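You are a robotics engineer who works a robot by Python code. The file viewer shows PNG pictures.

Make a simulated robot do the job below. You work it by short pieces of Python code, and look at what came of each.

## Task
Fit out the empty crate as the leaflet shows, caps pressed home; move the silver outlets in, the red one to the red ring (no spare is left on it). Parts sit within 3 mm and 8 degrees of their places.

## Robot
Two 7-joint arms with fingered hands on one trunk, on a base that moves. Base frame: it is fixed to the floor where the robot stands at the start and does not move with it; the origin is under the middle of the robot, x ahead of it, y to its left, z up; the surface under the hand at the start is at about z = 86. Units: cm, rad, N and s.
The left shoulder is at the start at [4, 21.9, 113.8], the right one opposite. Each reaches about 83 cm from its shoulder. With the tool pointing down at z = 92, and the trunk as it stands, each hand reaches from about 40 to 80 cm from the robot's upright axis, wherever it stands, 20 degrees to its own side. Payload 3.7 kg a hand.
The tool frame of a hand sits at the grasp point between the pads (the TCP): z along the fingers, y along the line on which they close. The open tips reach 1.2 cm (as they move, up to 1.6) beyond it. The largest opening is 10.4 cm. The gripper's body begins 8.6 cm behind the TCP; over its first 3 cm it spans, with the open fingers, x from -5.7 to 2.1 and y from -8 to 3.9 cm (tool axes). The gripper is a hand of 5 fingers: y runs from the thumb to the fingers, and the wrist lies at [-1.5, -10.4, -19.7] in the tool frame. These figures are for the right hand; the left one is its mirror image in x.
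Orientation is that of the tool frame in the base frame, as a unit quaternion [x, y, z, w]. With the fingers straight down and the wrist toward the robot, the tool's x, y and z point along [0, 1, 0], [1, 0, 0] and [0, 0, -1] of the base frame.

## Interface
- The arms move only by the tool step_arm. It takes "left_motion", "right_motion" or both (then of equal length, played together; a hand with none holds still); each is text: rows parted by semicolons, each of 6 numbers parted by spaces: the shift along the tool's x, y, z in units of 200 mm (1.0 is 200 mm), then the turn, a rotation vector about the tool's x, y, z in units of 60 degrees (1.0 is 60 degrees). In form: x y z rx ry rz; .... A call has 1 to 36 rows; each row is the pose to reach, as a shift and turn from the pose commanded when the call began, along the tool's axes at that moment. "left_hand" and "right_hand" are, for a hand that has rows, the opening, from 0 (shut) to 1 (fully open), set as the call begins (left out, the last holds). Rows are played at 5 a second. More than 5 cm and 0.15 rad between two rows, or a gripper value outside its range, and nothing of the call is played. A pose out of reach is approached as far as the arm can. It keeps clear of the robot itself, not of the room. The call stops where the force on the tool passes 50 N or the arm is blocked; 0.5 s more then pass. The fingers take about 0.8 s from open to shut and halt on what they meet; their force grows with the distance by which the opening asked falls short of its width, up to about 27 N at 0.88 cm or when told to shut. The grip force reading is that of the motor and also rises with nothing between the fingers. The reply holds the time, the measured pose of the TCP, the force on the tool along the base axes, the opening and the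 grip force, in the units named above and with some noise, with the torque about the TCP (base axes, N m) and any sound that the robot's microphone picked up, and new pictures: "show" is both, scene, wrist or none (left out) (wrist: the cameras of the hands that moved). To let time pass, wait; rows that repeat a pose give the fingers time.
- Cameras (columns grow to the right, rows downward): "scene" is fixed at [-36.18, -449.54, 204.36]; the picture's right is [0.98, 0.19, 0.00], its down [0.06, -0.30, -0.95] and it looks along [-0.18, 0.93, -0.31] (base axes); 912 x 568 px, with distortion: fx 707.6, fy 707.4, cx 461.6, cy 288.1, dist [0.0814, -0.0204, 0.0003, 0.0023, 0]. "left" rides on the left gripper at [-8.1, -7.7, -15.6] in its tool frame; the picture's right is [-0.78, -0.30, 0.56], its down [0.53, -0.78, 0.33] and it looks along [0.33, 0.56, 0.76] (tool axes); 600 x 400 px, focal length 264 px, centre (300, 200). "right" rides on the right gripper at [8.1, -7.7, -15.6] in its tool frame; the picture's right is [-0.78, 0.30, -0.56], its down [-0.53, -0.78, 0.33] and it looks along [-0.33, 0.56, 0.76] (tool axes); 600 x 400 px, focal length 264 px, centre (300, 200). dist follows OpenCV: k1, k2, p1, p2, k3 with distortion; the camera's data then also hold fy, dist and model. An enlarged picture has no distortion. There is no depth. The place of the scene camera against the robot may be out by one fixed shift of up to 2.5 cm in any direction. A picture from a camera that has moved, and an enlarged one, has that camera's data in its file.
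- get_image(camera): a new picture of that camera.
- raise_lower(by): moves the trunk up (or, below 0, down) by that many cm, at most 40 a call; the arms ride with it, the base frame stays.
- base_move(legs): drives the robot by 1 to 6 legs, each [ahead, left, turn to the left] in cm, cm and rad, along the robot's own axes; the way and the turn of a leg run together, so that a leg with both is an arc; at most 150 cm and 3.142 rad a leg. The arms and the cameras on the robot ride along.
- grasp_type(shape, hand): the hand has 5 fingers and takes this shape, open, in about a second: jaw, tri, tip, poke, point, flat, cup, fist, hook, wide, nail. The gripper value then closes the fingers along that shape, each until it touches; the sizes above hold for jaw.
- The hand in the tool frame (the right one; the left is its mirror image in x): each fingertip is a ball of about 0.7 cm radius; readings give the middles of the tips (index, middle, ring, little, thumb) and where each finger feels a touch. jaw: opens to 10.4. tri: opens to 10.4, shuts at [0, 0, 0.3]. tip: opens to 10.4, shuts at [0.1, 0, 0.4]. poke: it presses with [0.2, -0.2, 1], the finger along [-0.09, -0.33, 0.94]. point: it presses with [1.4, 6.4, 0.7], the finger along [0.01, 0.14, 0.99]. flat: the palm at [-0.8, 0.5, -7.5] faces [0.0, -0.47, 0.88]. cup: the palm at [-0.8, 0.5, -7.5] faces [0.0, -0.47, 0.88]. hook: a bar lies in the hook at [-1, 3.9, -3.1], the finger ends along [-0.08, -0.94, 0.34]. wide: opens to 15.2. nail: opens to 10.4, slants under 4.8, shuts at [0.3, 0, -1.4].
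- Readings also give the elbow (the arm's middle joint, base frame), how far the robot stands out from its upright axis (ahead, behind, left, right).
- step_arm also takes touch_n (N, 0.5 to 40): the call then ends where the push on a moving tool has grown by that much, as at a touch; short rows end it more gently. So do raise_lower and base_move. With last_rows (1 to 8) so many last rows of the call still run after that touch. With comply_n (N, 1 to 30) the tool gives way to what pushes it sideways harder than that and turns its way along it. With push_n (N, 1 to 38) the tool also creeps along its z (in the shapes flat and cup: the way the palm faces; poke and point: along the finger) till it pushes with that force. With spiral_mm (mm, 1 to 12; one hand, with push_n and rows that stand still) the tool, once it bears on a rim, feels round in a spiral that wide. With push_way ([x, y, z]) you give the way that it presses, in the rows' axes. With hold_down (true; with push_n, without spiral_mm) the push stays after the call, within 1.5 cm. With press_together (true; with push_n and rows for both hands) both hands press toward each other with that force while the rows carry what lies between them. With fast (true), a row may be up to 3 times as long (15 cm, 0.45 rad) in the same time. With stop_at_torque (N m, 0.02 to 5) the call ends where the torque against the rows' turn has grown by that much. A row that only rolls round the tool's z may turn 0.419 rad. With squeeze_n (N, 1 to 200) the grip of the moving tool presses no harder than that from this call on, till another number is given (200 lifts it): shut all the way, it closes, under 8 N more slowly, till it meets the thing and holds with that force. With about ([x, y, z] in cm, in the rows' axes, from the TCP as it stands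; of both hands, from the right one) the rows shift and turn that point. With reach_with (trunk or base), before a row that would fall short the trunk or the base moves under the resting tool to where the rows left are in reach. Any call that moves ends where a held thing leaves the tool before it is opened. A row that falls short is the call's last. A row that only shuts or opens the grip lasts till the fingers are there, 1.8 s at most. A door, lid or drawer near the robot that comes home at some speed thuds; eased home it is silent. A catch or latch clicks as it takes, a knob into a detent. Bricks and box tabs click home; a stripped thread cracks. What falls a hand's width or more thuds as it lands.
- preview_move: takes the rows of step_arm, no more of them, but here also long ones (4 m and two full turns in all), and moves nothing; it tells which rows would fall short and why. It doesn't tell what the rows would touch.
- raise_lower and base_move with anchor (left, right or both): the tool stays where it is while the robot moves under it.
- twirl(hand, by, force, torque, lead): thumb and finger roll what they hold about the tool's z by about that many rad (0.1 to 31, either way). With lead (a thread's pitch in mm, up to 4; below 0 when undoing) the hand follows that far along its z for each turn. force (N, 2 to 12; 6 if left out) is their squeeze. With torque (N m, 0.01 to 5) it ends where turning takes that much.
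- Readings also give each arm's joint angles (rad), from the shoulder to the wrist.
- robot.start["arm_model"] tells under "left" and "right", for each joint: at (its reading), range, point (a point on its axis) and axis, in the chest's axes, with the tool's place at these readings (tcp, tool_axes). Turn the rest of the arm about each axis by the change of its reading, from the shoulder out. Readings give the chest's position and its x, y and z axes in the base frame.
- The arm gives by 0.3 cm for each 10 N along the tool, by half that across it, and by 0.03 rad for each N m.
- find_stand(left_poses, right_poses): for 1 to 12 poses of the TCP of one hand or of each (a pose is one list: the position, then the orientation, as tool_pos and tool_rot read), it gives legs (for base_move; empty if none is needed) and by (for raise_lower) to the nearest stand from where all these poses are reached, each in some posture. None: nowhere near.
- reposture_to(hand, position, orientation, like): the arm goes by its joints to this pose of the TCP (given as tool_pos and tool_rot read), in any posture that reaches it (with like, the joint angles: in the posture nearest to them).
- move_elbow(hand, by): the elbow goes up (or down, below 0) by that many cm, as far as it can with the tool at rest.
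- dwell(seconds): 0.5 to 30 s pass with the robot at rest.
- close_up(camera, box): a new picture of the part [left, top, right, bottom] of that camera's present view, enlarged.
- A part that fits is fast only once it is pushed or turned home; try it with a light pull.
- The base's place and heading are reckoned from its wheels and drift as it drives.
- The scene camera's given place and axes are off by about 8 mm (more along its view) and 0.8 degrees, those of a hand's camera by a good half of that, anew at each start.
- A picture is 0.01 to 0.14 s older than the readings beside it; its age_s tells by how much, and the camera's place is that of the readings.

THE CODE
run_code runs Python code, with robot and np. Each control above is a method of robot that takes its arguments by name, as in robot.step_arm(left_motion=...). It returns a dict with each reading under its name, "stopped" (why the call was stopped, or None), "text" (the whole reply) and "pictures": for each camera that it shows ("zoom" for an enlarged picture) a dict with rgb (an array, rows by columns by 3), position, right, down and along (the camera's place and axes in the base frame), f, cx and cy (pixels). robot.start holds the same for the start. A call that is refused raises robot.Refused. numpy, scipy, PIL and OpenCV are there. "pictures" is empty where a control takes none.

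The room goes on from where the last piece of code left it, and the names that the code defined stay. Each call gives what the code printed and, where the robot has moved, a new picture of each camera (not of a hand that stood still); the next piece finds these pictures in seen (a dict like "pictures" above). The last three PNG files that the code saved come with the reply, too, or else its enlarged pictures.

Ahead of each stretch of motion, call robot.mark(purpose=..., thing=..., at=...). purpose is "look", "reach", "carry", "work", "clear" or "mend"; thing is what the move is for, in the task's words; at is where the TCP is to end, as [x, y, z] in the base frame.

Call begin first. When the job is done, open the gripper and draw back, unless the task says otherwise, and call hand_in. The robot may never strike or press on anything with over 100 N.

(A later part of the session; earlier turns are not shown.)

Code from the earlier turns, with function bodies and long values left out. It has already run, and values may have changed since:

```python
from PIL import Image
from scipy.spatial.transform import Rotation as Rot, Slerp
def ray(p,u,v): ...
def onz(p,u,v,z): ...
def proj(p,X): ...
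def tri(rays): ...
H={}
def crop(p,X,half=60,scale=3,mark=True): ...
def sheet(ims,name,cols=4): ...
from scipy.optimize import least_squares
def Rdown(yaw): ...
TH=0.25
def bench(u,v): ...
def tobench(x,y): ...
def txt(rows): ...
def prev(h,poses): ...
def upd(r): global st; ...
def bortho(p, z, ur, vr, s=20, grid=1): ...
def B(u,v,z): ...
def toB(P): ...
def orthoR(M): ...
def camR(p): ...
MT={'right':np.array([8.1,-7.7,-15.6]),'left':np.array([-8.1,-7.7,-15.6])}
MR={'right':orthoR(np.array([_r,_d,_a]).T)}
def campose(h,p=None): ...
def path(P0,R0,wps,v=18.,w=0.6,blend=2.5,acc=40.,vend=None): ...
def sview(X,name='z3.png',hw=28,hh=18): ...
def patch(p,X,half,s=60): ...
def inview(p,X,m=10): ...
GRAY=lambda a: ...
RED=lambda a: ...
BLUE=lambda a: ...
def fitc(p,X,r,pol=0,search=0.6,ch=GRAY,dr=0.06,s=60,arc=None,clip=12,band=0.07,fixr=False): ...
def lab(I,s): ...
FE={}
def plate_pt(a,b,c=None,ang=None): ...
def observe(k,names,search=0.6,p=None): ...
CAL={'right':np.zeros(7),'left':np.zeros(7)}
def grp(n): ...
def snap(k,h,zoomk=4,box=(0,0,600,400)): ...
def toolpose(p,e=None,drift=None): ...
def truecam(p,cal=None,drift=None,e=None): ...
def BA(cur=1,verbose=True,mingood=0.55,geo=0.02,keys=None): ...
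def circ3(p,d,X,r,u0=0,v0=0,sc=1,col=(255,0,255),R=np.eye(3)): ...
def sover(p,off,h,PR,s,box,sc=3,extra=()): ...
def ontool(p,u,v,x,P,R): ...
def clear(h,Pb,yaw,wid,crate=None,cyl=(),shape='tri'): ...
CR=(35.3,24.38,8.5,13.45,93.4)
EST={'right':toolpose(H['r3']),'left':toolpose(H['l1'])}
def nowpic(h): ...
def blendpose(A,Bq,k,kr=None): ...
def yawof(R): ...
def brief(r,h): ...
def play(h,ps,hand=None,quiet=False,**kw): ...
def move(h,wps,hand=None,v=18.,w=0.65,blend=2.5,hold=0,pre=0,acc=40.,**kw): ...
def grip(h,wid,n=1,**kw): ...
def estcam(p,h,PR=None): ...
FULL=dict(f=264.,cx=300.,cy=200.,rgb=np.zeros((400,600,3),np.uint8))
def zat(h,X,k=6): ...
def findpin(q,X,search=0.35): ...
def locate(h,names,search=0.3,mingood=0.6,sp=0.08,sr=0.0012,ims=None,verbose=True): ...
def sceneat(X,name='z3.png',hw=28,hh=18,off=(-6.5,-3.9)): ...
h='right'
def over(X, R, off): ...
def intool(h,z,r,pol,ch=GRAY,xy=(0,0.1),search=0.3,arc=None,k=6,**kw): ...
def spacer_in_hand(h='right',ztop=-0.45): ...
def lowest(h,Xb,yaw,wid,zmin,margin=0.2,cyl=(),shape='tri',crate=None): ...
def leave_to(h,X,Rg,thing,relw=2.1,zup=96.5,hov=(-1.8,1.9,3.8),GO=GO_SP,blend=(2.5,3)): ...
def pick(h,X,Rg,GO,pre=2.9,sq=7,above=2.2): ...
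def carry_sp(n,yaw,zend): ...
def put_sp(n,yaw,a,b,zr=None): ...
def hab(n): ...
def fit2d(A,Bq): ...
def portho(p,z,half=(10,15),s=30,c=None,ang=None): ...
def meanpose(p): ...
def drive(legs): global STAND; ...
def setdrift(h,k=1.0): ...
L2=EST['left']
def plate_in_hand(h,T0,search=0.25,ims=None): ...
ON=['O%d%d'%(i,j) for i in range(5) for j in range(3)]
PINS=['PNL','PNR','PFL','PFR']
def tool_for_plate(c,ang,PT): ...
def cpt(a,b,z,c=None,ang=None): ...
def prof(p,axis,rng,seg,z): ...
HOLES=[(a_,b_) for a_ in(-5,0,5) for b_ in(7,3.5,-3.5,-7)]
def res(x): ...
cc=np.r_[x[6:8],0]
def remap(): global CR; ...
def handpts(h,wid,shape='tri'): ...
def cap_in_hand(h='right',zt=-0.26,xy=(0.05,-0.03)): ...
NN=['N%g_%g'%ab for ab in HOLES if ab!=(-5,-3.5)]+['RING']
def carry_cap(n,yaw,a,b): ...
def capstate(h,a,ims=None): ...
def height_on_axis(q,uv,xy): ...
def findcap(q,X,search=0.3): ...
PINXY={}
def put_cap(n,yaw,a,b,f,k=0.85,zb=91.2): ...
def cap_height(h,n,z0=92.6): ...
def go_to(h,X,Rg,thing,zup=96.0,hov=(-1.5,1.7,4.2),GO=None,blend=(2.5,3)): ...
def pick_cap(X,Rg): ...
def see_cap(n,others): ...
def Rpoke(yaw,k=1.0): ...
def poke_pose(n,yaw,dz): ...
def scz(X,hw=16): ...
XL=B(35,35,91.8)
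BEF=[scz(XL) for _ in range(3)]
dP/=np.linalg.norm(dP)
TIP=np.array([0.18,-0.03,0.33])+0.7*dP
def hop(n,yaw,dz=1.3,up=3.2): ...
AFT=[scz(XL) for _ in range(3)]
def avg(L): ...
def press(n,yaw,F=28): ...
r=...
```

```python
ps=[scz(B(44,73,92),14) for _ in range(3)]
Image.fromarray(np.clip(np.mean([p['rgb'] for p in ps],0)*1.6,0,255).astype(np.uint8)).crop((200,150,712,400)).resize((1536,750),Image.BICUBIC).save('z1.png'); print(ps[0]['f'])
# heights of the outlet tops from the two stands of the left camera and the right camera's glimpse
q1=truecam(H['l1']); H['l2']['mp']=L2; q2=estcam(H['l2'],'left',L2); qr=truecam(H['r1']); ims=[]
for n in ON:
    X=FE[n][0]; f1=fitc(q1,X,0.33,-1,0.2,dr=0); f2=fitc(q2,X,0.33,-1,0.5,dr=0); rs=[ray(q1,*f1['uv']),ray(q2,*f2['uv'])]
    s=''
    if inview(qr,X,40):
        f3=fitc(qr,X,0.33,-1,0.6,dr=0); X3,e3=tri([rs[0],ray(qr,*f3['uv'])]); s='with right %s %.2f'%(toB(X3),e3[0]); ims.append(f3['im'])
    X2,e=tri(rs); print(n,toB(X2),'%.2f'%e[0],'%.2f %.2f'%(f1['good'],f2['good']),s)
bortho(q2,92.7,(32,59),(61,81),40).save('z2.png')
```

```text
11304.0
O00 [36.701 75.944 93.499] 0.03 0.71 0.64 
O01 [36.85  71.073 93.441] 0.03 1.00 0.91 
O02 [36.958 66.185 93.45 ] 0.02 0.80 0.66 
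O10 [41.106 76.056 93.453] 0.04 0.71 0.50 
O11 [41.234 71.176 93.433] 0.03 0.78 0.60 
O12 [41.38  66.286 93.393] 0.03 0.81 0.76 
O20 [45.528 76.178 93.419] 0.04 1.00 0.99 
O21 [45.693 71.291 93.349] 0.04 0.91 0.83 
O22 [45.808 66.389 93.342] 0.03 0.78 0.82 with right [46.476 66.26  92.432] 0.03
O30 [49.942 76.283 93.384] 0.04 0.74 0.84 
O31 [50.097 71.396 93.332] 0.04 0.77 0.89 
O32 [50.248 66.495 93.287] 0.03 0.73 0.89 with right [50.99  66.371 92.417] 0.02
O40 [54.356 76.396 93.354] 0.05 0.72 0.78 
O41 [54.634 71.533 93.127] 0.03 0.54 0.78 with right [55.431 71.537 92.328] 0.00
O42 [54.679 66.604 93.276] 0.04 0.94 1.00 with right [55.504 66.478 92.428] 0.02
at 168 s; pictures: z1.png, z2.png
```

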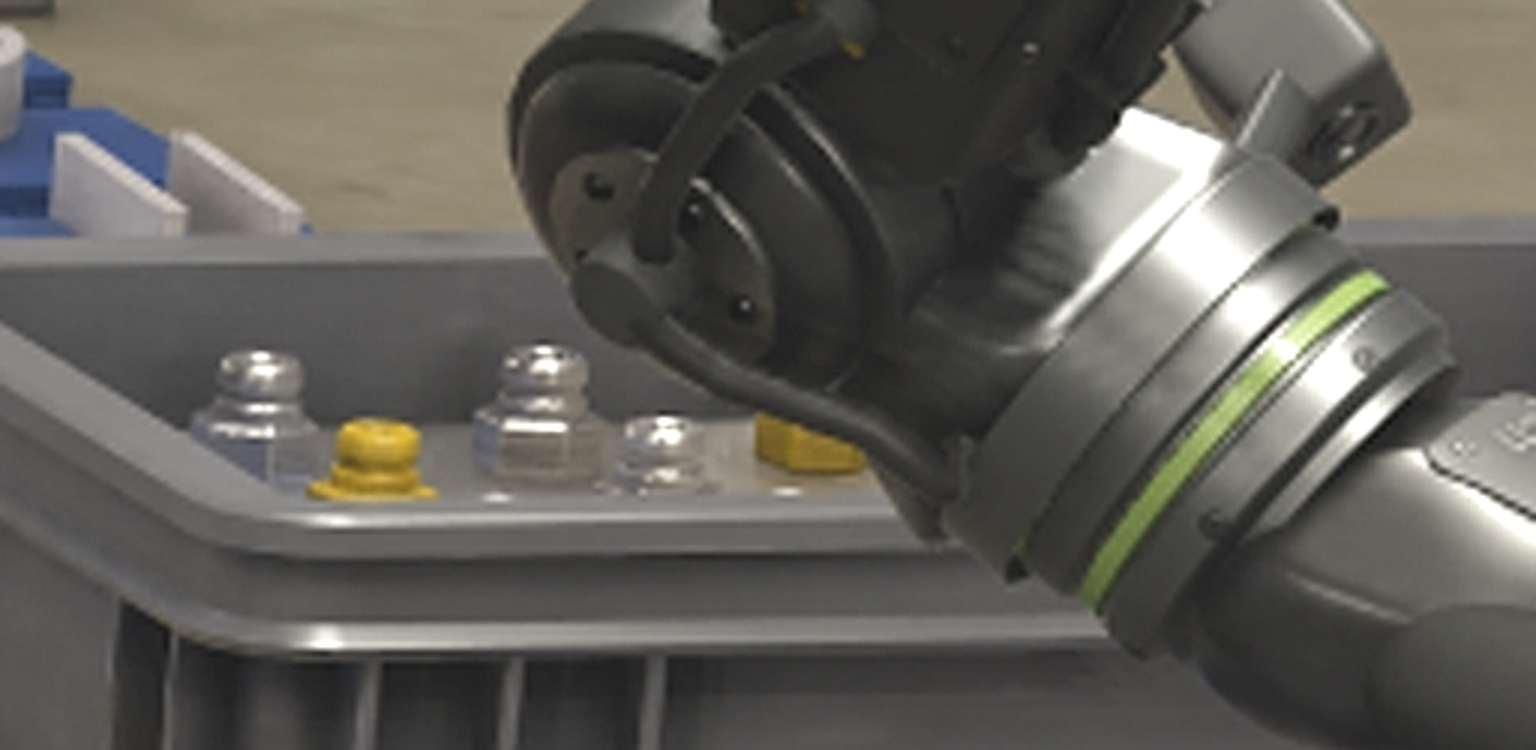

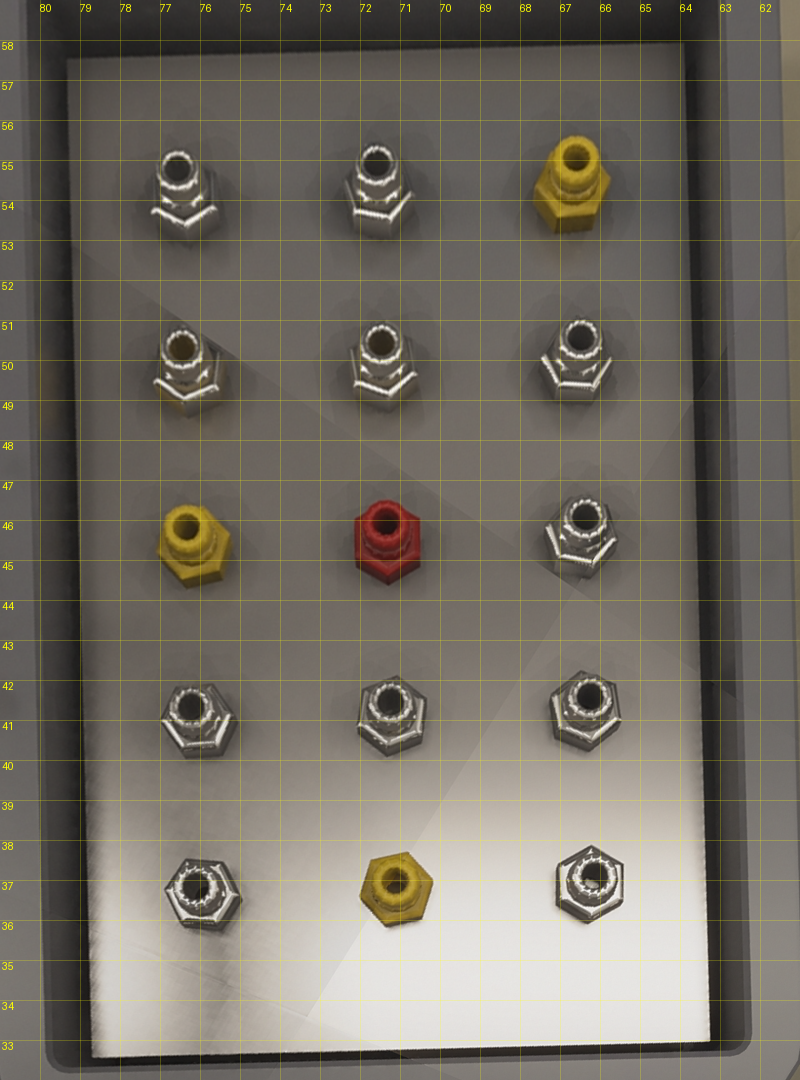

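```python
# grid of the old crate from the first left picture, scaled to its 4.5 x 5 cm pitch
for z in(92.4,92.6,92.8):
    pts=[onz(q1,*fitc(q1,FE[n][0],0.33,-1,0.2,dr=0)['uv'],z) for n in ON] if z==92.4 else [o_+ (p_-o_)*(z-o_[2])/(92.4-o_[2]) for p_ in pts0 for o_ in [q1['position']]]
    if z==92.4: pts0=pts
    A=np.array([[4.5*(int(n[1])-2),-5*(int(n[2])-1)] for n in ON]); t,an,e=fit2d(A,[p[:2] for p in pts]); Bq=np.array([p[:2] for p in pts])
    print(z,tobench(*t),an-TH,e,'scale',np.sqrt(((Bq-Bq.mean(0))**2).sum()/(A**2).sum()))
    if z==92.6: oc,oa=np.r_[t,0],an; OPOS={n:toB(p) for n,p in zip(ON,pts)}
ob_=toB(oc); OCR=(ob_[0],ob_[1],13.5,8.5,93.4)
def outl(b): return [(b[0],b[1],0.64,92.65),(b[0],b[1],0.95,91.65)]
fixed=[(*toB(FE[n][0])[:2],0.92,92.45) for n in PINS]+[(*toB(cc)[:2],1.1,93.25)]
ys=(-.9,-.6,-.3,0,.3,.6,.9)
for shape in('tri','tip'):
    print(shape,'targets, all neighbours in; yaws',ys)
    for ab in HOLES:
        b=toB(cpt(*ab,0)); cyl=fixed+sum([outl(toB(cpt(*o,0))) for o in HOLES if o!=ab],[])
        print('  ',ab,[round(float(clear('left',[b[0],b[1],92.66],y,1.7 if shape=='tri' else 1.9,CR,cyl,shape)),2) for y in ys])
    print(shape,'sources')
    for n in('O00','O11','O12','O40','O32'):
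        b=OPOS[n]; cyl=sum([outl(OPOS[m]) for m in ON if m!=n],[])
        print('  ',n,[round(float(clear('left',[b[0],b[1],92.62],y,2.0 if shape=='tri' else 2.2,OCR,cyl,shape)),2) for y in ys])
```

```text
92.4 [46.407 71.282] 0.02434432926323421 0.05258566225536043 scale 1.0017797095710506
92.6 [46.255 71.276] 0.0243443292632341 0.09784618709717563 scale 0.9965141295956589
92.8 [46.102 71.27 ] 0.024344329263234377 0.14310671193898372 scale 0.9912485496202664
tri targets, all neighbours in; yaws (-0.9, -0.6, -0.3, 0, 0.3, 0.6, 0.9)
   (-5, 7) [0.14, 0.55, 0.59, 0.5, 0.59, 0.34, -0.19]
   (-5, 3.5) [0.92, 0.86, 0.59, 0.5, 0.59, 0.59, 0.0]
   (-5, -3.5) [0.14, 0.55, 0.57, 0.48, 0.57, 0.84, 0.98]
   (-5, -7) [-0.04, 0.38, 0.56, 0.47, 0.56, 0.59, 0.0]
   (0, 7) [0.14, 0.55, 0.62, 0.9, 1.16, 1.34, 0.98]
   (0, 3.5) [-0.46, 0.18, 0.62, 0.9, 0.99, 0.59, 0.0]
   (0, -3.5) [0.14, 0.55, 0.62, 0.9, 0.71, 0.19, -0.56]
   (0, -7) [0.98, 0.96, 0.62, 0.9, 0.99, 0.59, 0.0]
   (5, 7) [0.13, -0.28, -0.4, -0.33, 0.01, 0.18, -0.19]
   (5, 3.5) [0.14, -0.27, -0.39, -0.32, 0.02, 0.19, 0.0]
   (5, -3.5) [0.14, -0.25, -0.38, -0.31, 0.03, 0.21, 0.53]
   (5, -7) [-0.04, -0.25, -0.38, -0.3, 0.04, 0.22, 0.0]
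tri sources
   O00 [1.1, 0.55, 0.08, 0.32, 0.62, 0.36, -0.16]
   O11 [1.3, 0.56, 0.09, 0.32, 0.63, 0.78, 1.12]
   O12 [-0.01, 0.39, 0.08, 0.32, 0.62, 0.77, 0.79]
   O40 [0.71, 0.62, 0.43, 0.51, 0.73, -0.03, -0.46]
   O32 [0.2, 0.57, 0.1, 0.33, 0.64, 0.79, 1.0]
tip targets, all neighbours in; yaws (-0.9, -0.6, -0.3, 0, 0.3, 0.6, 0.9)
   (-5, 7) [0.77, 0.82, 0.54, 0.45, 0.54, 0.82, 0.84]
   (-5, 3.5) [0.95, 0.81, 0.54, 0.45, 0.54, 0.81, 1.05]
   (-5, -3.5) [0.82, 0.79, 0.52, 0.43, 0.52, 0.79, 0.94]
   (-5, -7) [0.59, 0.79, 0.51, 0.42, 0.51, 0.79, 0.79]
   (0, 7) [0.82, 1.23, 1.68, 1.5, 1.58, 1.38, 0.94]
   (0, 3.5) [0.23, 0.87, 1.45, 1.5, 1.58, 1.01, 0.4]
   (0, -3.5) [0.41, 1.03, 1.6, 1.5, 1.58, 1.22, 0.58]
   (0, -7) [0.95, 1.39, 1.75, 1.5, 1.58, 1.48, 1.05]
   (5, 7) [0.77, 0.96, 0.6, 0.45, 0.49, 0.72, 0.84]
   (5, 3.5) [0.95, 0.97, 0.61, 0.45, 0.5, 0.73, 1.05]
   (5, -3.5) [0.82, 0.99, 0.63, 0.47, 0.52, 0.74, 0.94]
   (5, -7) [0.59, 0.99, 0.64, 0.48, 0.53, 0.75, 0.79]
tip sources
   O00 [1.05, 1.57, 1.24, 0.93, 0.99, 1.4, 1.13]
   O11 [1.96, 1.65, 1.19, 0.94, 1.0, 1.41, 1.92]
   O12 [0.57, 1.04, 1.2, 0.93, 0.99, 1.26, 0.75]
   O40 [0.66, 1.17, 1.19, 0.99, 1.14, 1.3, 0.72]
   O32 [0.76, 1.24, 1.19, 0.95, 1.01, 1.42, 0.95]
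at 168 s; pictures: none, as the robot has not moved
```

```python
A=H['r0']['rgb']; Lm=H['l0']['rgb'][:,::-1]
def cr(a,box,sc=2,g=1.6): return Image.fromarray(np.clip(a[box[1]:box[3],box[0]:box[2]]*g,0,255).astype(np.uint8)).resize(((box[2]-box[0])*sc,(box[3]-box[1])*sc),Image.BICUBIC)
sheet([cr(A,(1170,600,1570,900)),cr(Lm,(1170,600,1570,900))],'z1.png',2)
sheet([cr(A,(960,1150,1400,1480)),cr(Lm,(960,1150,1400,1480))],'z2.png',2)
```

```text
at 168 s; pictures: z1.png, z2.png
```

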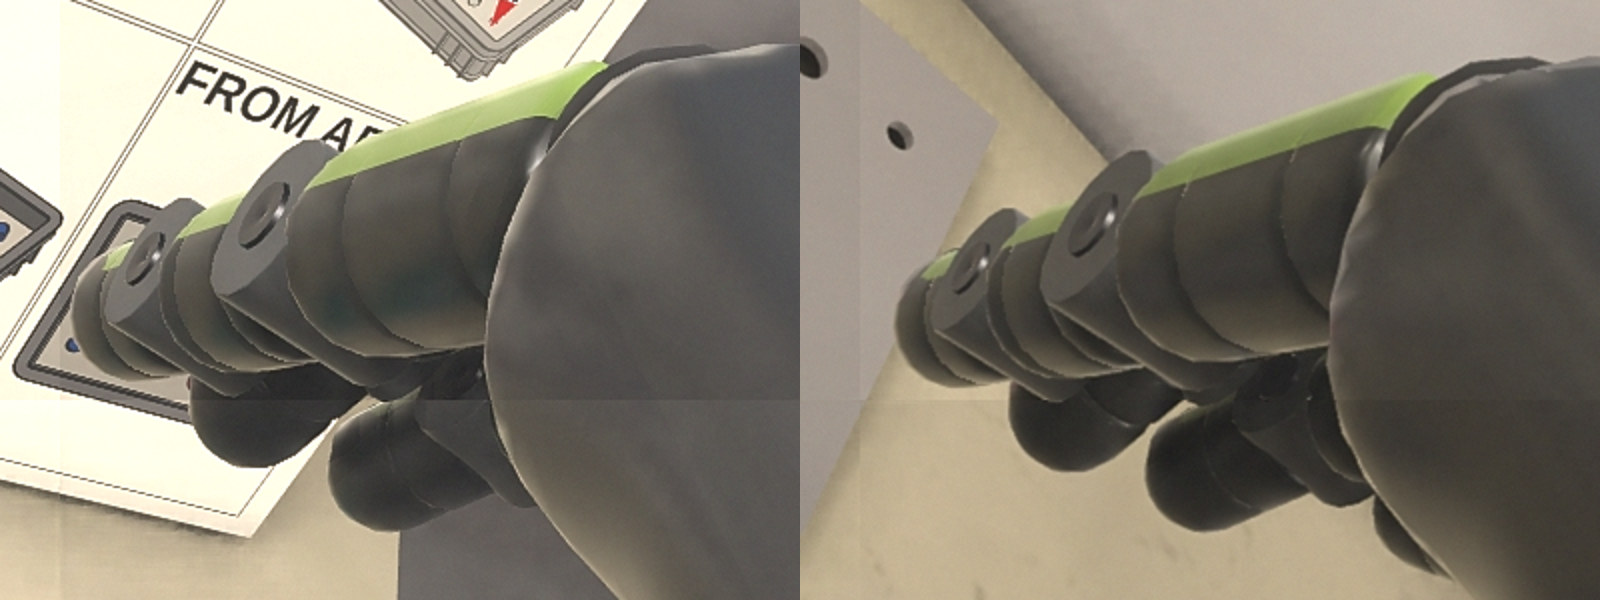

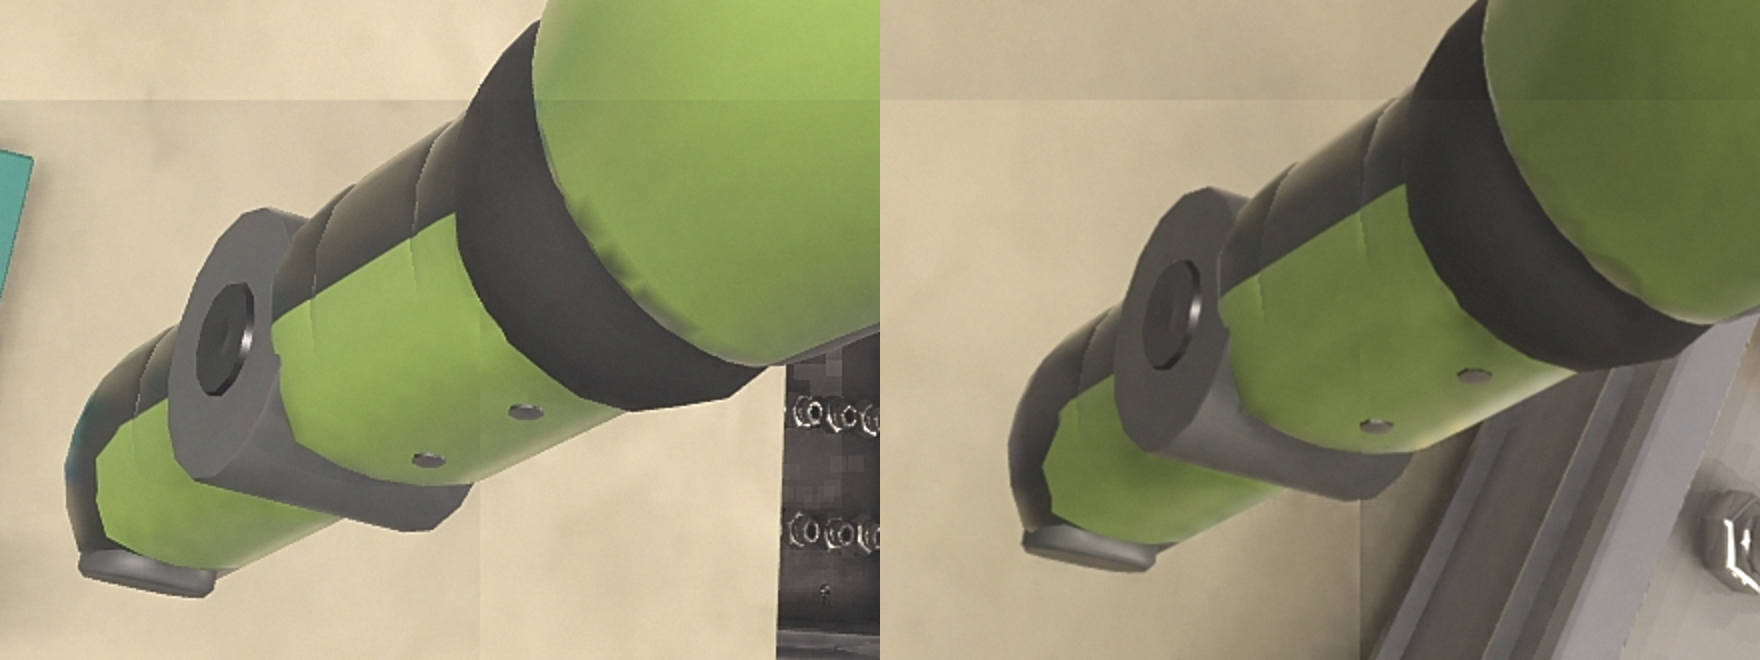

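```python
cor=[((143,258),(170,267),1.4,0),((262,215),(290,223),1.7,0),((306,189),(337,196),1.5,0),((174,239),(201,247),1.35,0),((247,467),(267,472),-1.0,0),
     ((222,339),(288,315),0.85,1),((428,460),(496,427),0.1,1),((525,412),(594,376),0.1,1),((272,324),(339,299),0.7,1),((455,212),(525,183),0.75,1),((79,568),(142,546),0.5,1)]
org=[np.array([1170,600]),np.array([960,1150])]
def mountcam(h,c): 
    Rc=Rot.from_rotvec(c[3:6]).as_matrix()@MR[h]; return dict(position=MT[h]+c[:3],right=Rc[:,0],down=Rc[:,1],along=Rc[:,2],f=1056.1,cx=1200.,cy=800.)
def mirror_res(cal,pts=None,show=False):
    cr_,cl=mountcam('right',cal['right']),mountcam('left',cal['left']); out=[]
    for a_,b_,x_,k in cor:
        ur=org[k]+np.array(a_)/2; ul=org[k]+np.array(b_)/2; ul[0]=2400-ul[0]
        o,d=ray(cr_,*ur); X=o+d*(x_-o[0])/d[0]; e=proj(cl,X*[-1,1,1])-ul; out.append(e)
        if show: print(X,e)
    return np.concatenate(out)/1.5
CALR=CAL['right'].copy(); FEsave={n:[FE[n][0].copy()]+FE[n][1:] for n in FE}
s=least_squares(lambda c:np.r_[mirror_res({'right':CALR,'left':c}),(c[3:]-CAL['left'][3:6])/np.radians([0.12,0.12,0.18]),(c[:3]-CAL['left'][:3])/0.15],CAL['left'][:6],x_scale='jac')
print('before',CAL['left'][:3],np.degrees(CAL['left'][3:6])); print('after',s.x[:3],np.degrees(s.x[3:]),'+-',np.sqrt(np.diag(np.linalg.inv(s.jac.T@s.jac)))*[1,1,1,57,57,57])
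mirror_res({'right':CALR,'left':s.x},show=True); CALL=s.x.copy()
```

```text
before [-0.231  0.063 -0.16 ] [-0.35  0.26 -0.09]
after [-0.539 -0.082 -0.206] [-0.493  0.26  -0.119] +- [0.034 0.029 0.033 0.094 0.108 0.092]
[ 1.4    5.388 -0.963] [ 0.064 -0.598]
[ 1.7    4.308 -3.594] [-1.631 -0.497]
[ 1.5    4.646 -3.819] [0.692 0.252]
[ 1.35   5.464 -1.371] [ 0.163 -0.02 ]
[-1.     4.798  0.042] [-1.571 -0.855]
[ 0.85  -5.374 -1.413] [0.335 0.339]
[ 0.1   -5.744 -3.173] [-0.286 -0.128]
[ 0.1   -5.401 -4.058] [0.227 0.35 ]
[ 0.7   -5.207 -1.752] [1.143 0.512]
[ 0.75  -4.469 -3.687] [2.203 0.964]
[ 0.5   -6.878  0.203] [-1.876 -1.084]
at 168 s; pictures: none, as the robot has not moved
```

```python
CAL['left']=np.r_[CALL,0] if len(CAL['left'])==7 else CALL.copy()
H['l3'].pop('mp',None); H['l3']['e']=np.zeros(6); L3=meanpose(H['l3']); q3=estcam(H['l3'],'left',L3)
fs={n:fitc(q3,FE[n][0],0.33,-1,0.6,dr=0) for n in ON}
A=np.array([[4.5*(int(n[1])-2),-5*(int(n[2])-1)] for n in ON])
for z in(92.5,92.65):
    Bq=np.array([onz(q3,*fs[n]['uv'],z)[:2] for n in ON]); t,an,e=fit2d(A,Bq); print(z,tobench(*t),an-TH,e,np.sqrt(((Bq-Bq.mean(0))**2).sum()/(A**2).sum()))
ZO=92.65
for n in ON: FE[n]=[onz(q3,*fs[n]['uv'],ZO),0.335,-1,GRAY]
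RPARK=(B(38,-3,102.5),Rot.from_rotvec(np.r_[bench(1,0),0]*np.radians(25)).as_matrix()@Rdown(TH+0.3))
qq=estcam(FULL,'right',RPARK); print([np.round(proj(qq,cpt(a_,b_,z))) for a_,b_,z in[(-5,10.5,91),(5,10.5,91),(-5,-10.5,91),(5,-10.5,91),(5,7,96),(-5,7,96)]])
P0,R0=EST['right']
print(prev('right',[(P0+[0,0,5],R0),RPARK]).split('\n')[0])
X=FE['O40'][0]; print(prev('left',[(X+[0,0,8],Rdown(TH+0.25)),(X,Rdown(TH+0.25))]).split('\n')[0])
```

```text
92.5 [45.91  71.207] 0.02883767934637843 0.061930666284958136 0.9985946979119521
92.65 [45.795 71.202] 0.028837679346378486 0.09587841148462672 0.9946484523598829
[array([-45., 158.]), array([ 54., 122.]), array([ 81., 268.]), array([168., 207.]), array([ 53., 101.]), array([-64., 138.])]
right hand would fall short: row 2 (row 2: joint 7 at its end (1 is at the shoulder); short by 0.4 cm and 0.035 rad; another posture of the arm reaches the last pose; with reach_with the robot looks for a place from which the rows are in reach)
every row is in reach
at 168 s; pictures: scene
```

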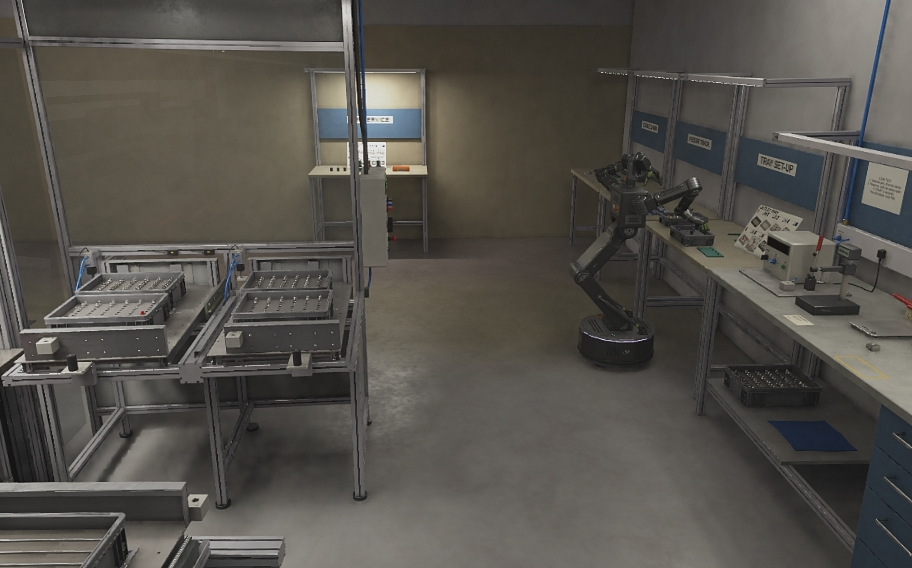

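```python
pts=[cpt(a_,b_,z) for a_,b_,z in[(-5,10.5,91),(5,10.5,91),(-5,-10.5,91),(5,-10.5,91),(5,7,96),(-5,7,96),(-5,-7,96),(5,-7,96)]]
cands=[]
for u_ in(32,36,40,44):
  for v_ in(-6,-2):
    for z_ in(103,107):
      for yaw in(-0.2,0,0.2,0.4):
        for roll in(20,30,40,50):
          for pit in(-20,-10,0,10):
            R=Rot.from_rotvec(np.r_[bench(1,0),0]*np.radians(roll)).as_matrix()@Rot.from_rotvec(np.r_[bench(0,1),0]*np.radians(pit)).as_matrix()@Rdown(TH+yaw)
            uv=proj(estcam(FULL,'right',(B(u_,v_,z_),R)),np.array(pts))
            m=min(uv[:,0].min(),uv[:,1].min(),400-uv[:,1].max(),265-uv[:,0].max())
            if m>15: cands.append((roll+abs(pit)*0.5+abs(yaw)*40,u_,v_,z_,yaw,roll,pit,round(m),R))
cands.sort(key=lambda c:c[0]); print(len(cands))
n_ok=0
for c in cands[:60:3]:
    t_=prev('right',[(P0+[0,0,5],R0),(B(*c[1:4]),c[-1])]).split('\n')[0]; print(c[1:8],t_[:90])
```

```text
246
(32, -2, 107, 0.2, 20, 10, 32) every row is in reach
(32, -2, 103, 0.4, 20, 0, 33) right hand would fall short: row 2 (row 2: joint 7 at its end (1 is at the shoulder); shor
(32, -2, 103, 0.2, 30, 0, 16) every row is in reach
(32, -2, 103, 0, 40, 0, 27) every row is in reach
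(32, -6, 103, 0.4, 20, 10, 40) right hand would fall short: row 2 (row 2: joint 7 at its end (1 is at the shoulder); shor
(32, -2, 107, 0.4, 20, 10, 31) right hand would fall short: row 2 (row 2: joint 7 at its end (1 is at the shoulder); shor
(36, -2, 107, 0.4, 20, 10, 48) right hand would fall short: row 2 (row 2: joint 7 at its end (1 is at the shoulder); shor
(32, -2, 103, 0.2, 30, 10, 38) every row is in reach
(36, -2, 103, 0.2, 30, 10, 18) every row is in reach
(32, -6, 107, 0, 40, 10, 50) every row is in reach
(32, -2, 107, 0, 40, 10, 29) every row is in reach
(36, -2, 107, 0, 40, 10, 42) every row is in reach
(32, -6, 103, 0.4, 30, 0, 46) right hand would fall short: row 2 (row 2: joint 3, 7 at its end (1 is at the shoulder); s
(32, -2, 107, 0.4, 30, 0, 40) right hand would fall short: row 2 (row 2: joint 3, 7 at its end (1 is at the shoulder); s
(36, -2, 107, 0.4, 30, 0, 39) right hand would fall short: row 2 (row 2: joint 7 at its end (1 is at the shoulder); shor
(32, -2, 103, 0.2, 40, 0, 40) every row is in reach
(36, -6, 107, 0.2, 40, 0, 29) right hand would fall short: row 2 (row 2: joint 7 at its end (1 is at the shoulder); shor
(36, -2, 107, 0.2, 40, 0, 46) every row is in reach
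(32, -2, 103, 0, 50, 0, 33) every row is in reach
(36, -6, 107, 0, 50, 0, 55) every row is in reach
at 168 s; pictures: scene
```

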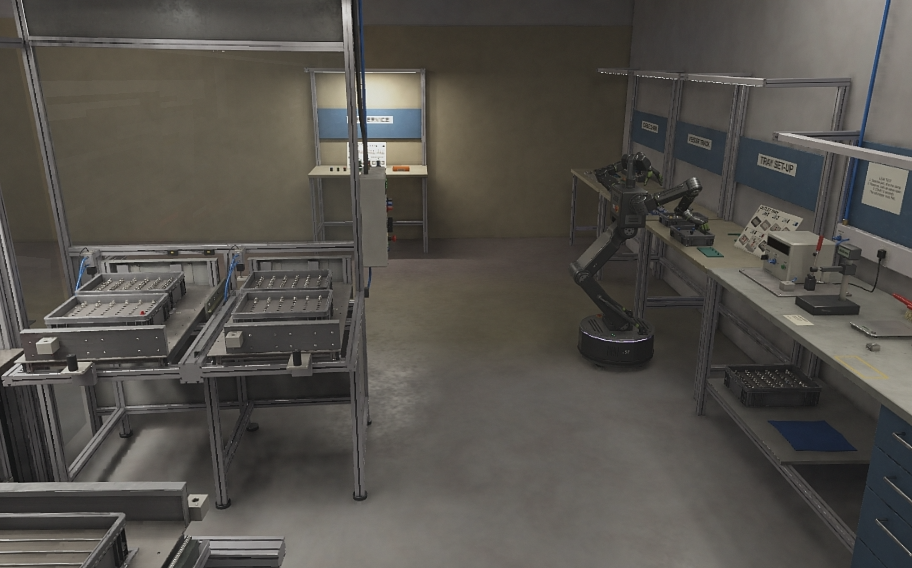

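```python
RPARK=(B(32.5,-3,103),Rot.from_rotvec(np.r_[bench(1,0),0]*np.radians(30)).as_matrix()@Rot.from_rotvec(np.r_[bench(0,1),0]*np.radians(10)).as_matrix()@Rdown(TH+0.2))
P0,R0=EST['right']
robot.mark(purpose='clear',thing='cap',at=list(RPARK[0]))
psR=path(P0,R0,[(P0+[0,0,5.5],R0),RPARK],blend=2.5,w=0.65)
r=play('right',psR)
X=FE['O40'][0]; Rg=Rdown(TH+0.25)
robot.mark(purpose='reach',thing='silver outlet',at=list(X))
r=upd(robot.grasp_type(shape='tip',hand='left'))
h='left'; EST[h]=meanpose(nowpic(h))
HOV=np.array([1.3,1.6,4.0])
r=move(h,[(over(X,Rg,HOV)+[0,0,4],Rg),(over(X,Rg,HOV),Rg)],hand=2.4/10.4,blend=4)
snap('l4','left',4); L4=EST['left']
snap('r8','right',4,(0,0,300,400))
```

```text
t 171.9 stop None | est [ 32.813  -2.769 102.551] read [ 32.813  -2.769 102.551] yaw 0.260 F [0.3, 0.1, 1.0] T [0.04, 0.06, 0.04] w 0.0 g 0.1
   tips [0.19, 0.0, 0.25] [-0.82, -0.38, -4.62] [0.61, -0.24, -4.17] {}
t 176.5 stop None | est [53.21  74.754 96.642] read [53.086 74.747 96.635] yaw 0.248 F [-0.4, 0.3, 0.1] T [0.01, 0.0, 0.0] w 2.25 g 0.0
   tips [-0.01, 1.85, 0.39] [0.86, -0.36, -4.69] [-0.03, -2.01, 0.33] {}
at 176 s; pictures: scene, right, left, 1049_zoom.png, 1050_zoom.png, 1051_zoom.png
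```

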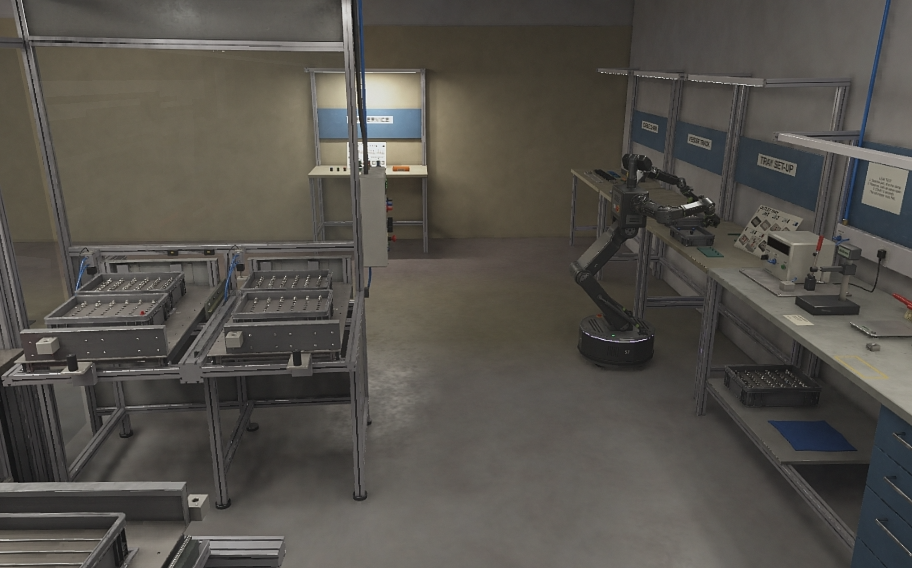

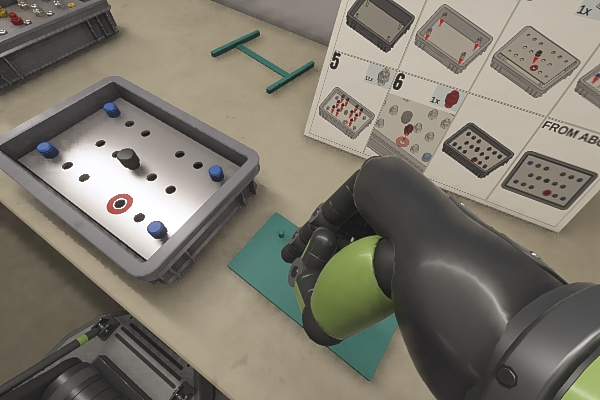

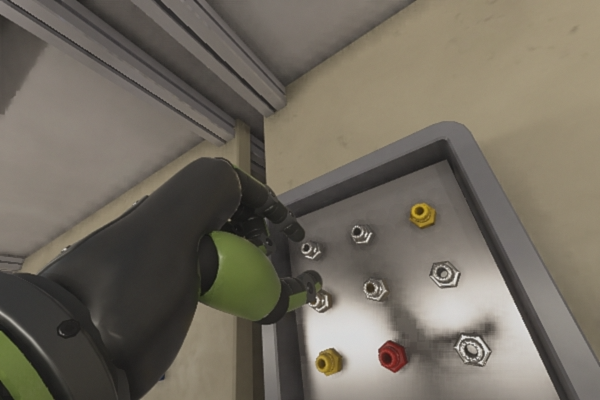

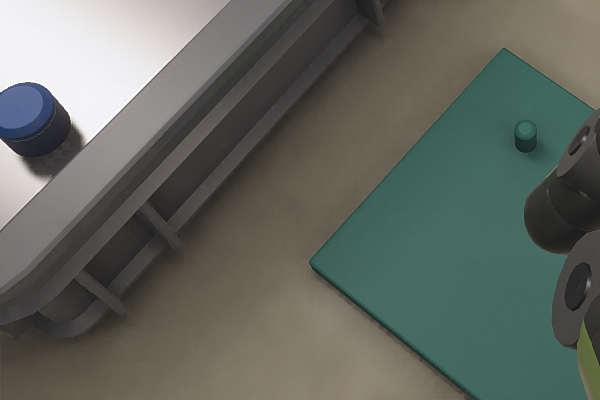

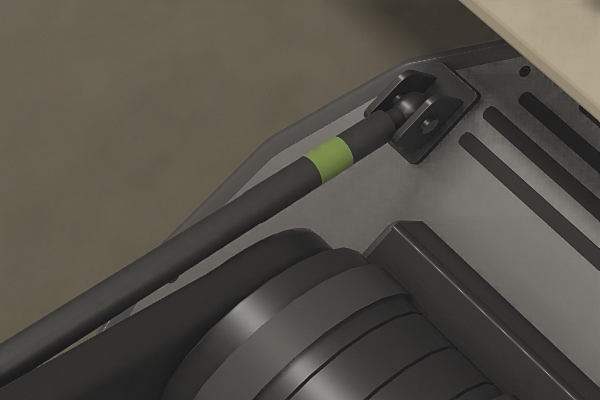

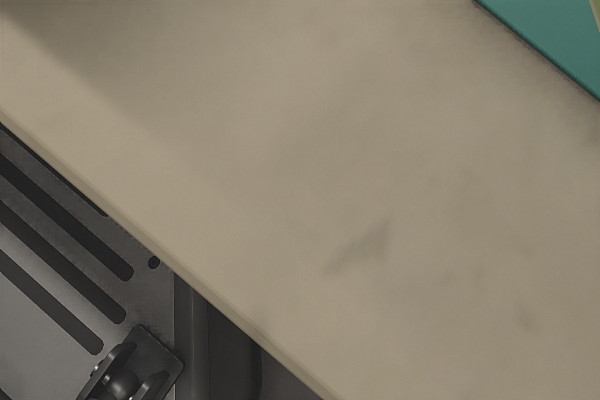

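```python
q4=estcam(H['l4'],'left',L4); ims=[]; f4={}
for n in ON:
    if inview(q4,FE[n][0],60) and n!='O30':
        f4[n]=fitc(q4,FE[n][0],0.335,-1,0.45,dr=0); ims.append(lab(f4[n]['im'],n))
sheet(ims,'z1.png',4)
obs=[('l3',n,fs[n]['uv'],0.012 if n in('O01','O20','O21','O42') else 0.025) for n in ON]+[('l4',n,f4[n]['uv'],0.006 if n in('O01','O20','O21','O42') else 0.015) for n in f4]
PO={'l3':L3,'l4':meanpose(H['l4'])}; X0=np.array([FE[n][0] for n in ON])
def res(x):
    e={'l3':x[:6],'l4':x[6:12]}; t,an,z=x[12:14],x[14],x[15]; XY=x[16:].reshape(-1,2); o=[x[:12]/np.tile([.06,.06,.06,.0015,.0015,.0015],2)]
    cams={k:estcam(H[k],'left',(PO[k][0]+e[k][:3],Rot.from_rotvec(e[k][3:]).as_matrix()@PO[k][1])) for k in PO}
    for k,n,uv,sg in obs:
        X=np.r_[XY[ON.index(n)],z]; q=cams[k]; o.append((proj(q,X)-uv)/q['f']*((X-q['position'])@q['along'])/sg)
    Rz=np.array([[np.cos(an),-np.sin(an)],[np.sin(an),np.cos(an)]]); o.append((XY-(A@Rz.T+t)).ravel()/0.025)
    return np.concatenate(o)
s=least_squares(res,np.r_[np.zeros(12),X0[:,:2].mean(0),TH+0.028,ZO,X0[:,:2].ravel()],x_scale='jac',loss='soft_l1',f_scale=2); x=s.x
print('e',x[:3],x[6:9],x[3:6]*1000,x[9:12]*1000,'centre',tobench(*x[12:14]),x[14]-TH,'z',x[15],'+-',np.sqrt(np.diag(np.linalg.inv(s.jac.T@s.jac)))[15],'chi',np.abs(s.fun).max())
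ZO=x[15]; oc,oa=np.r_[x[12:14],0],x[14]
for n,xy in zip(ON,x[16:].reshape(-1,2)): FE[n][0]=np.r_[xy,ZO]
EST['left']=(PO['l4'][0]+x[6:9],Rot.from_rotvec(x[9:12]).as_matrix()@PO['l4'][1]); L4=EST['left']
print(toB(EST['left'][0]),toB(FE['O40'][0]))
locate('right',NN,mingood=0.8,sp=0.2,sr=0.003,search=0.4)
for n in PINS: g,q=cap_height('right',n,92.45)
q4=estcam(H['l4'],'left',L4); sheet([crop(q4,FE[n][0]-[0,0,0.9],110,3,False) for n in('O20','O21','O41','O22')],'z2.png',2)
```

```text
e [-0.001  0.022  0.031] [ 0.001 -0.022 -0.031] [ 1.668 -1.233 -0.396] [0.137 0.227 0.804] centre [45.931 71.248] 0.027667826429644604 z 92.58693982124842 +- 0.05831428388539011 chi 1.6635738260999957
[53.082 74.726 96.603] [54.786 76.493 92.587]
locate ['N-5_7', 'N-5_3.5', 'N-5_-7', 'N0_7', 'N0_-3.5', 'N0_-7', 'N5_7', 'N5_3.5', 'N5_-3.5', 'N5_-7', 'RING'] corr [-0.058 -0.16  -0.074] [-0.312  1.439 -2.626] res mm [ 0.    0.   -0.02 -0.02 -0.02  0.   -0.    0.    0.    0.01  0.    0.02  0.    0.    0.01 -0.01  0.    0.    0.    0.01  0.02 -0.02] -> [ 32.756  -2.929 102.477]
PNL cap top [92.517  0.017] good 0.94 r 0.679
PNR cap top [92.465  0.049] good 1.00 r 0.674
PFL cap top [92.498  0.026] good 0.97 r 0.687
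PFR cap top [92.461  0.065] good 1.00 r 0.681
at 176 s; pictures: z1.png, z2.png
```

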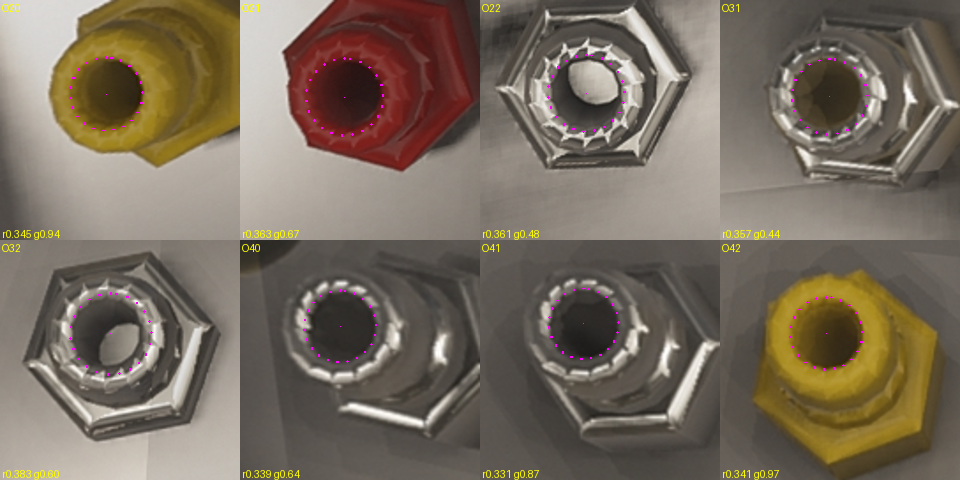

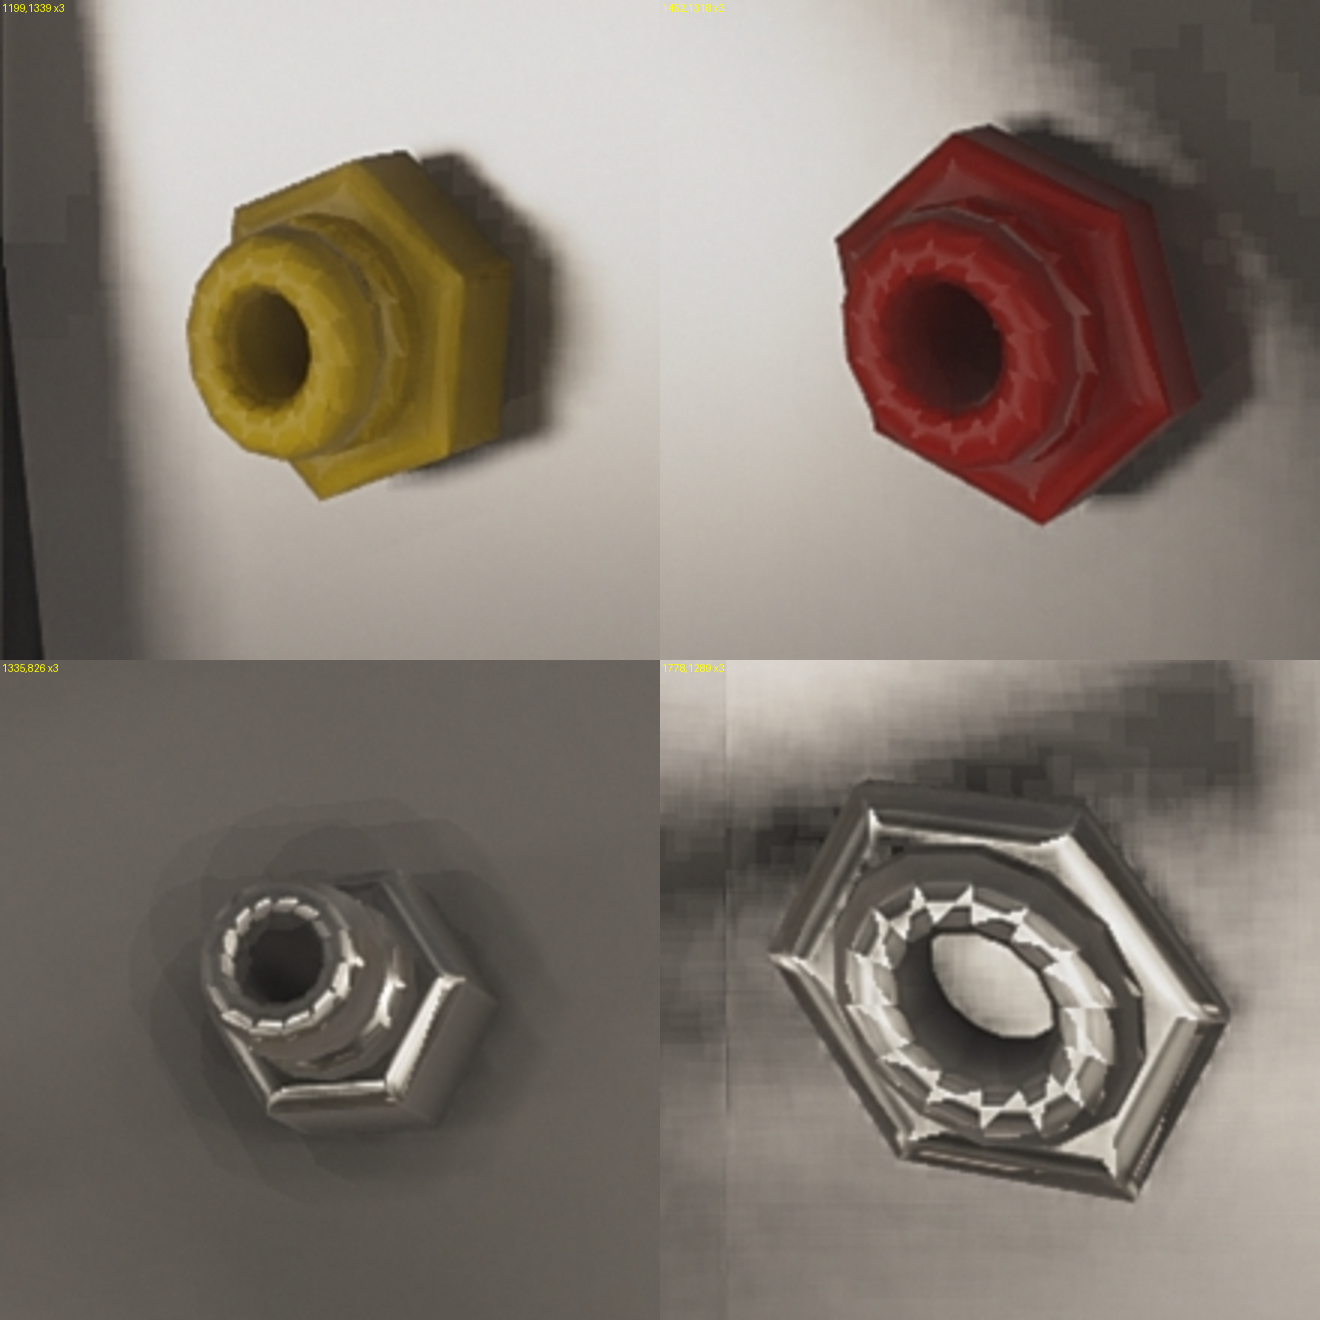

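```python
GO_O=np.array([0.0,-0.08,-0.05]); X=FE['O40'][0]
G=over(X,Rg,GO_O); robot.mark(purpose='reach',thing='silver outlet',at=list(G))
r=move(h,[(G+[0,0,1.8],Rg),(G,Rg)],blend=1.0,v=12)
LOCS=['O42','O21','O20','O01']
ims=[]; locate(h,LOCS+['O41'],ims=ims,sp=0.1,mingood=0.55)
f=fitc(zat(h,X),X,0.335,-1,0.3,dr=0); P,R=EST[h]; print('outlet in tool',R.T@(f['X']-P),f['good']); sheet(ims+[f['im']],'z1.png',6)
q=zat(h,P,5); Image.fromarray(np.clip(q['rgb']*1.3,0,255).astype(np.uint8)).resize((1200,800),Image.BICUBIC).save('z2.png')
p=sceneat(P+[0,0,1],hw=22,hh=14)
```

```text
t 177.8 stop None | est [54.869 76.522 92.552] read [54.904 76.574 92.639] yaw 0.247 F [0.6, 0.5, 1.4] T [-0.01, -0.01, 0.01] w 2.25 g 0.0
   tips [-0.01, 1.85, 0.39] [0.86, -0.36, -4.69] [-0.03, -2.01, 0.33] {}
locate ['O42', 'O41'] corr [ 0.019  0.133 -0.018] [-0.076 -0.022  0.271] res mm [-0.04 -0.04  0.03  0.05] -> [54.888 76.655 92.535]
outlet in tool [-0.156 -0.172 -0.053] 0.9
at 178 s; pictures: scene, left, z1.png, z2.png, z3.png
```

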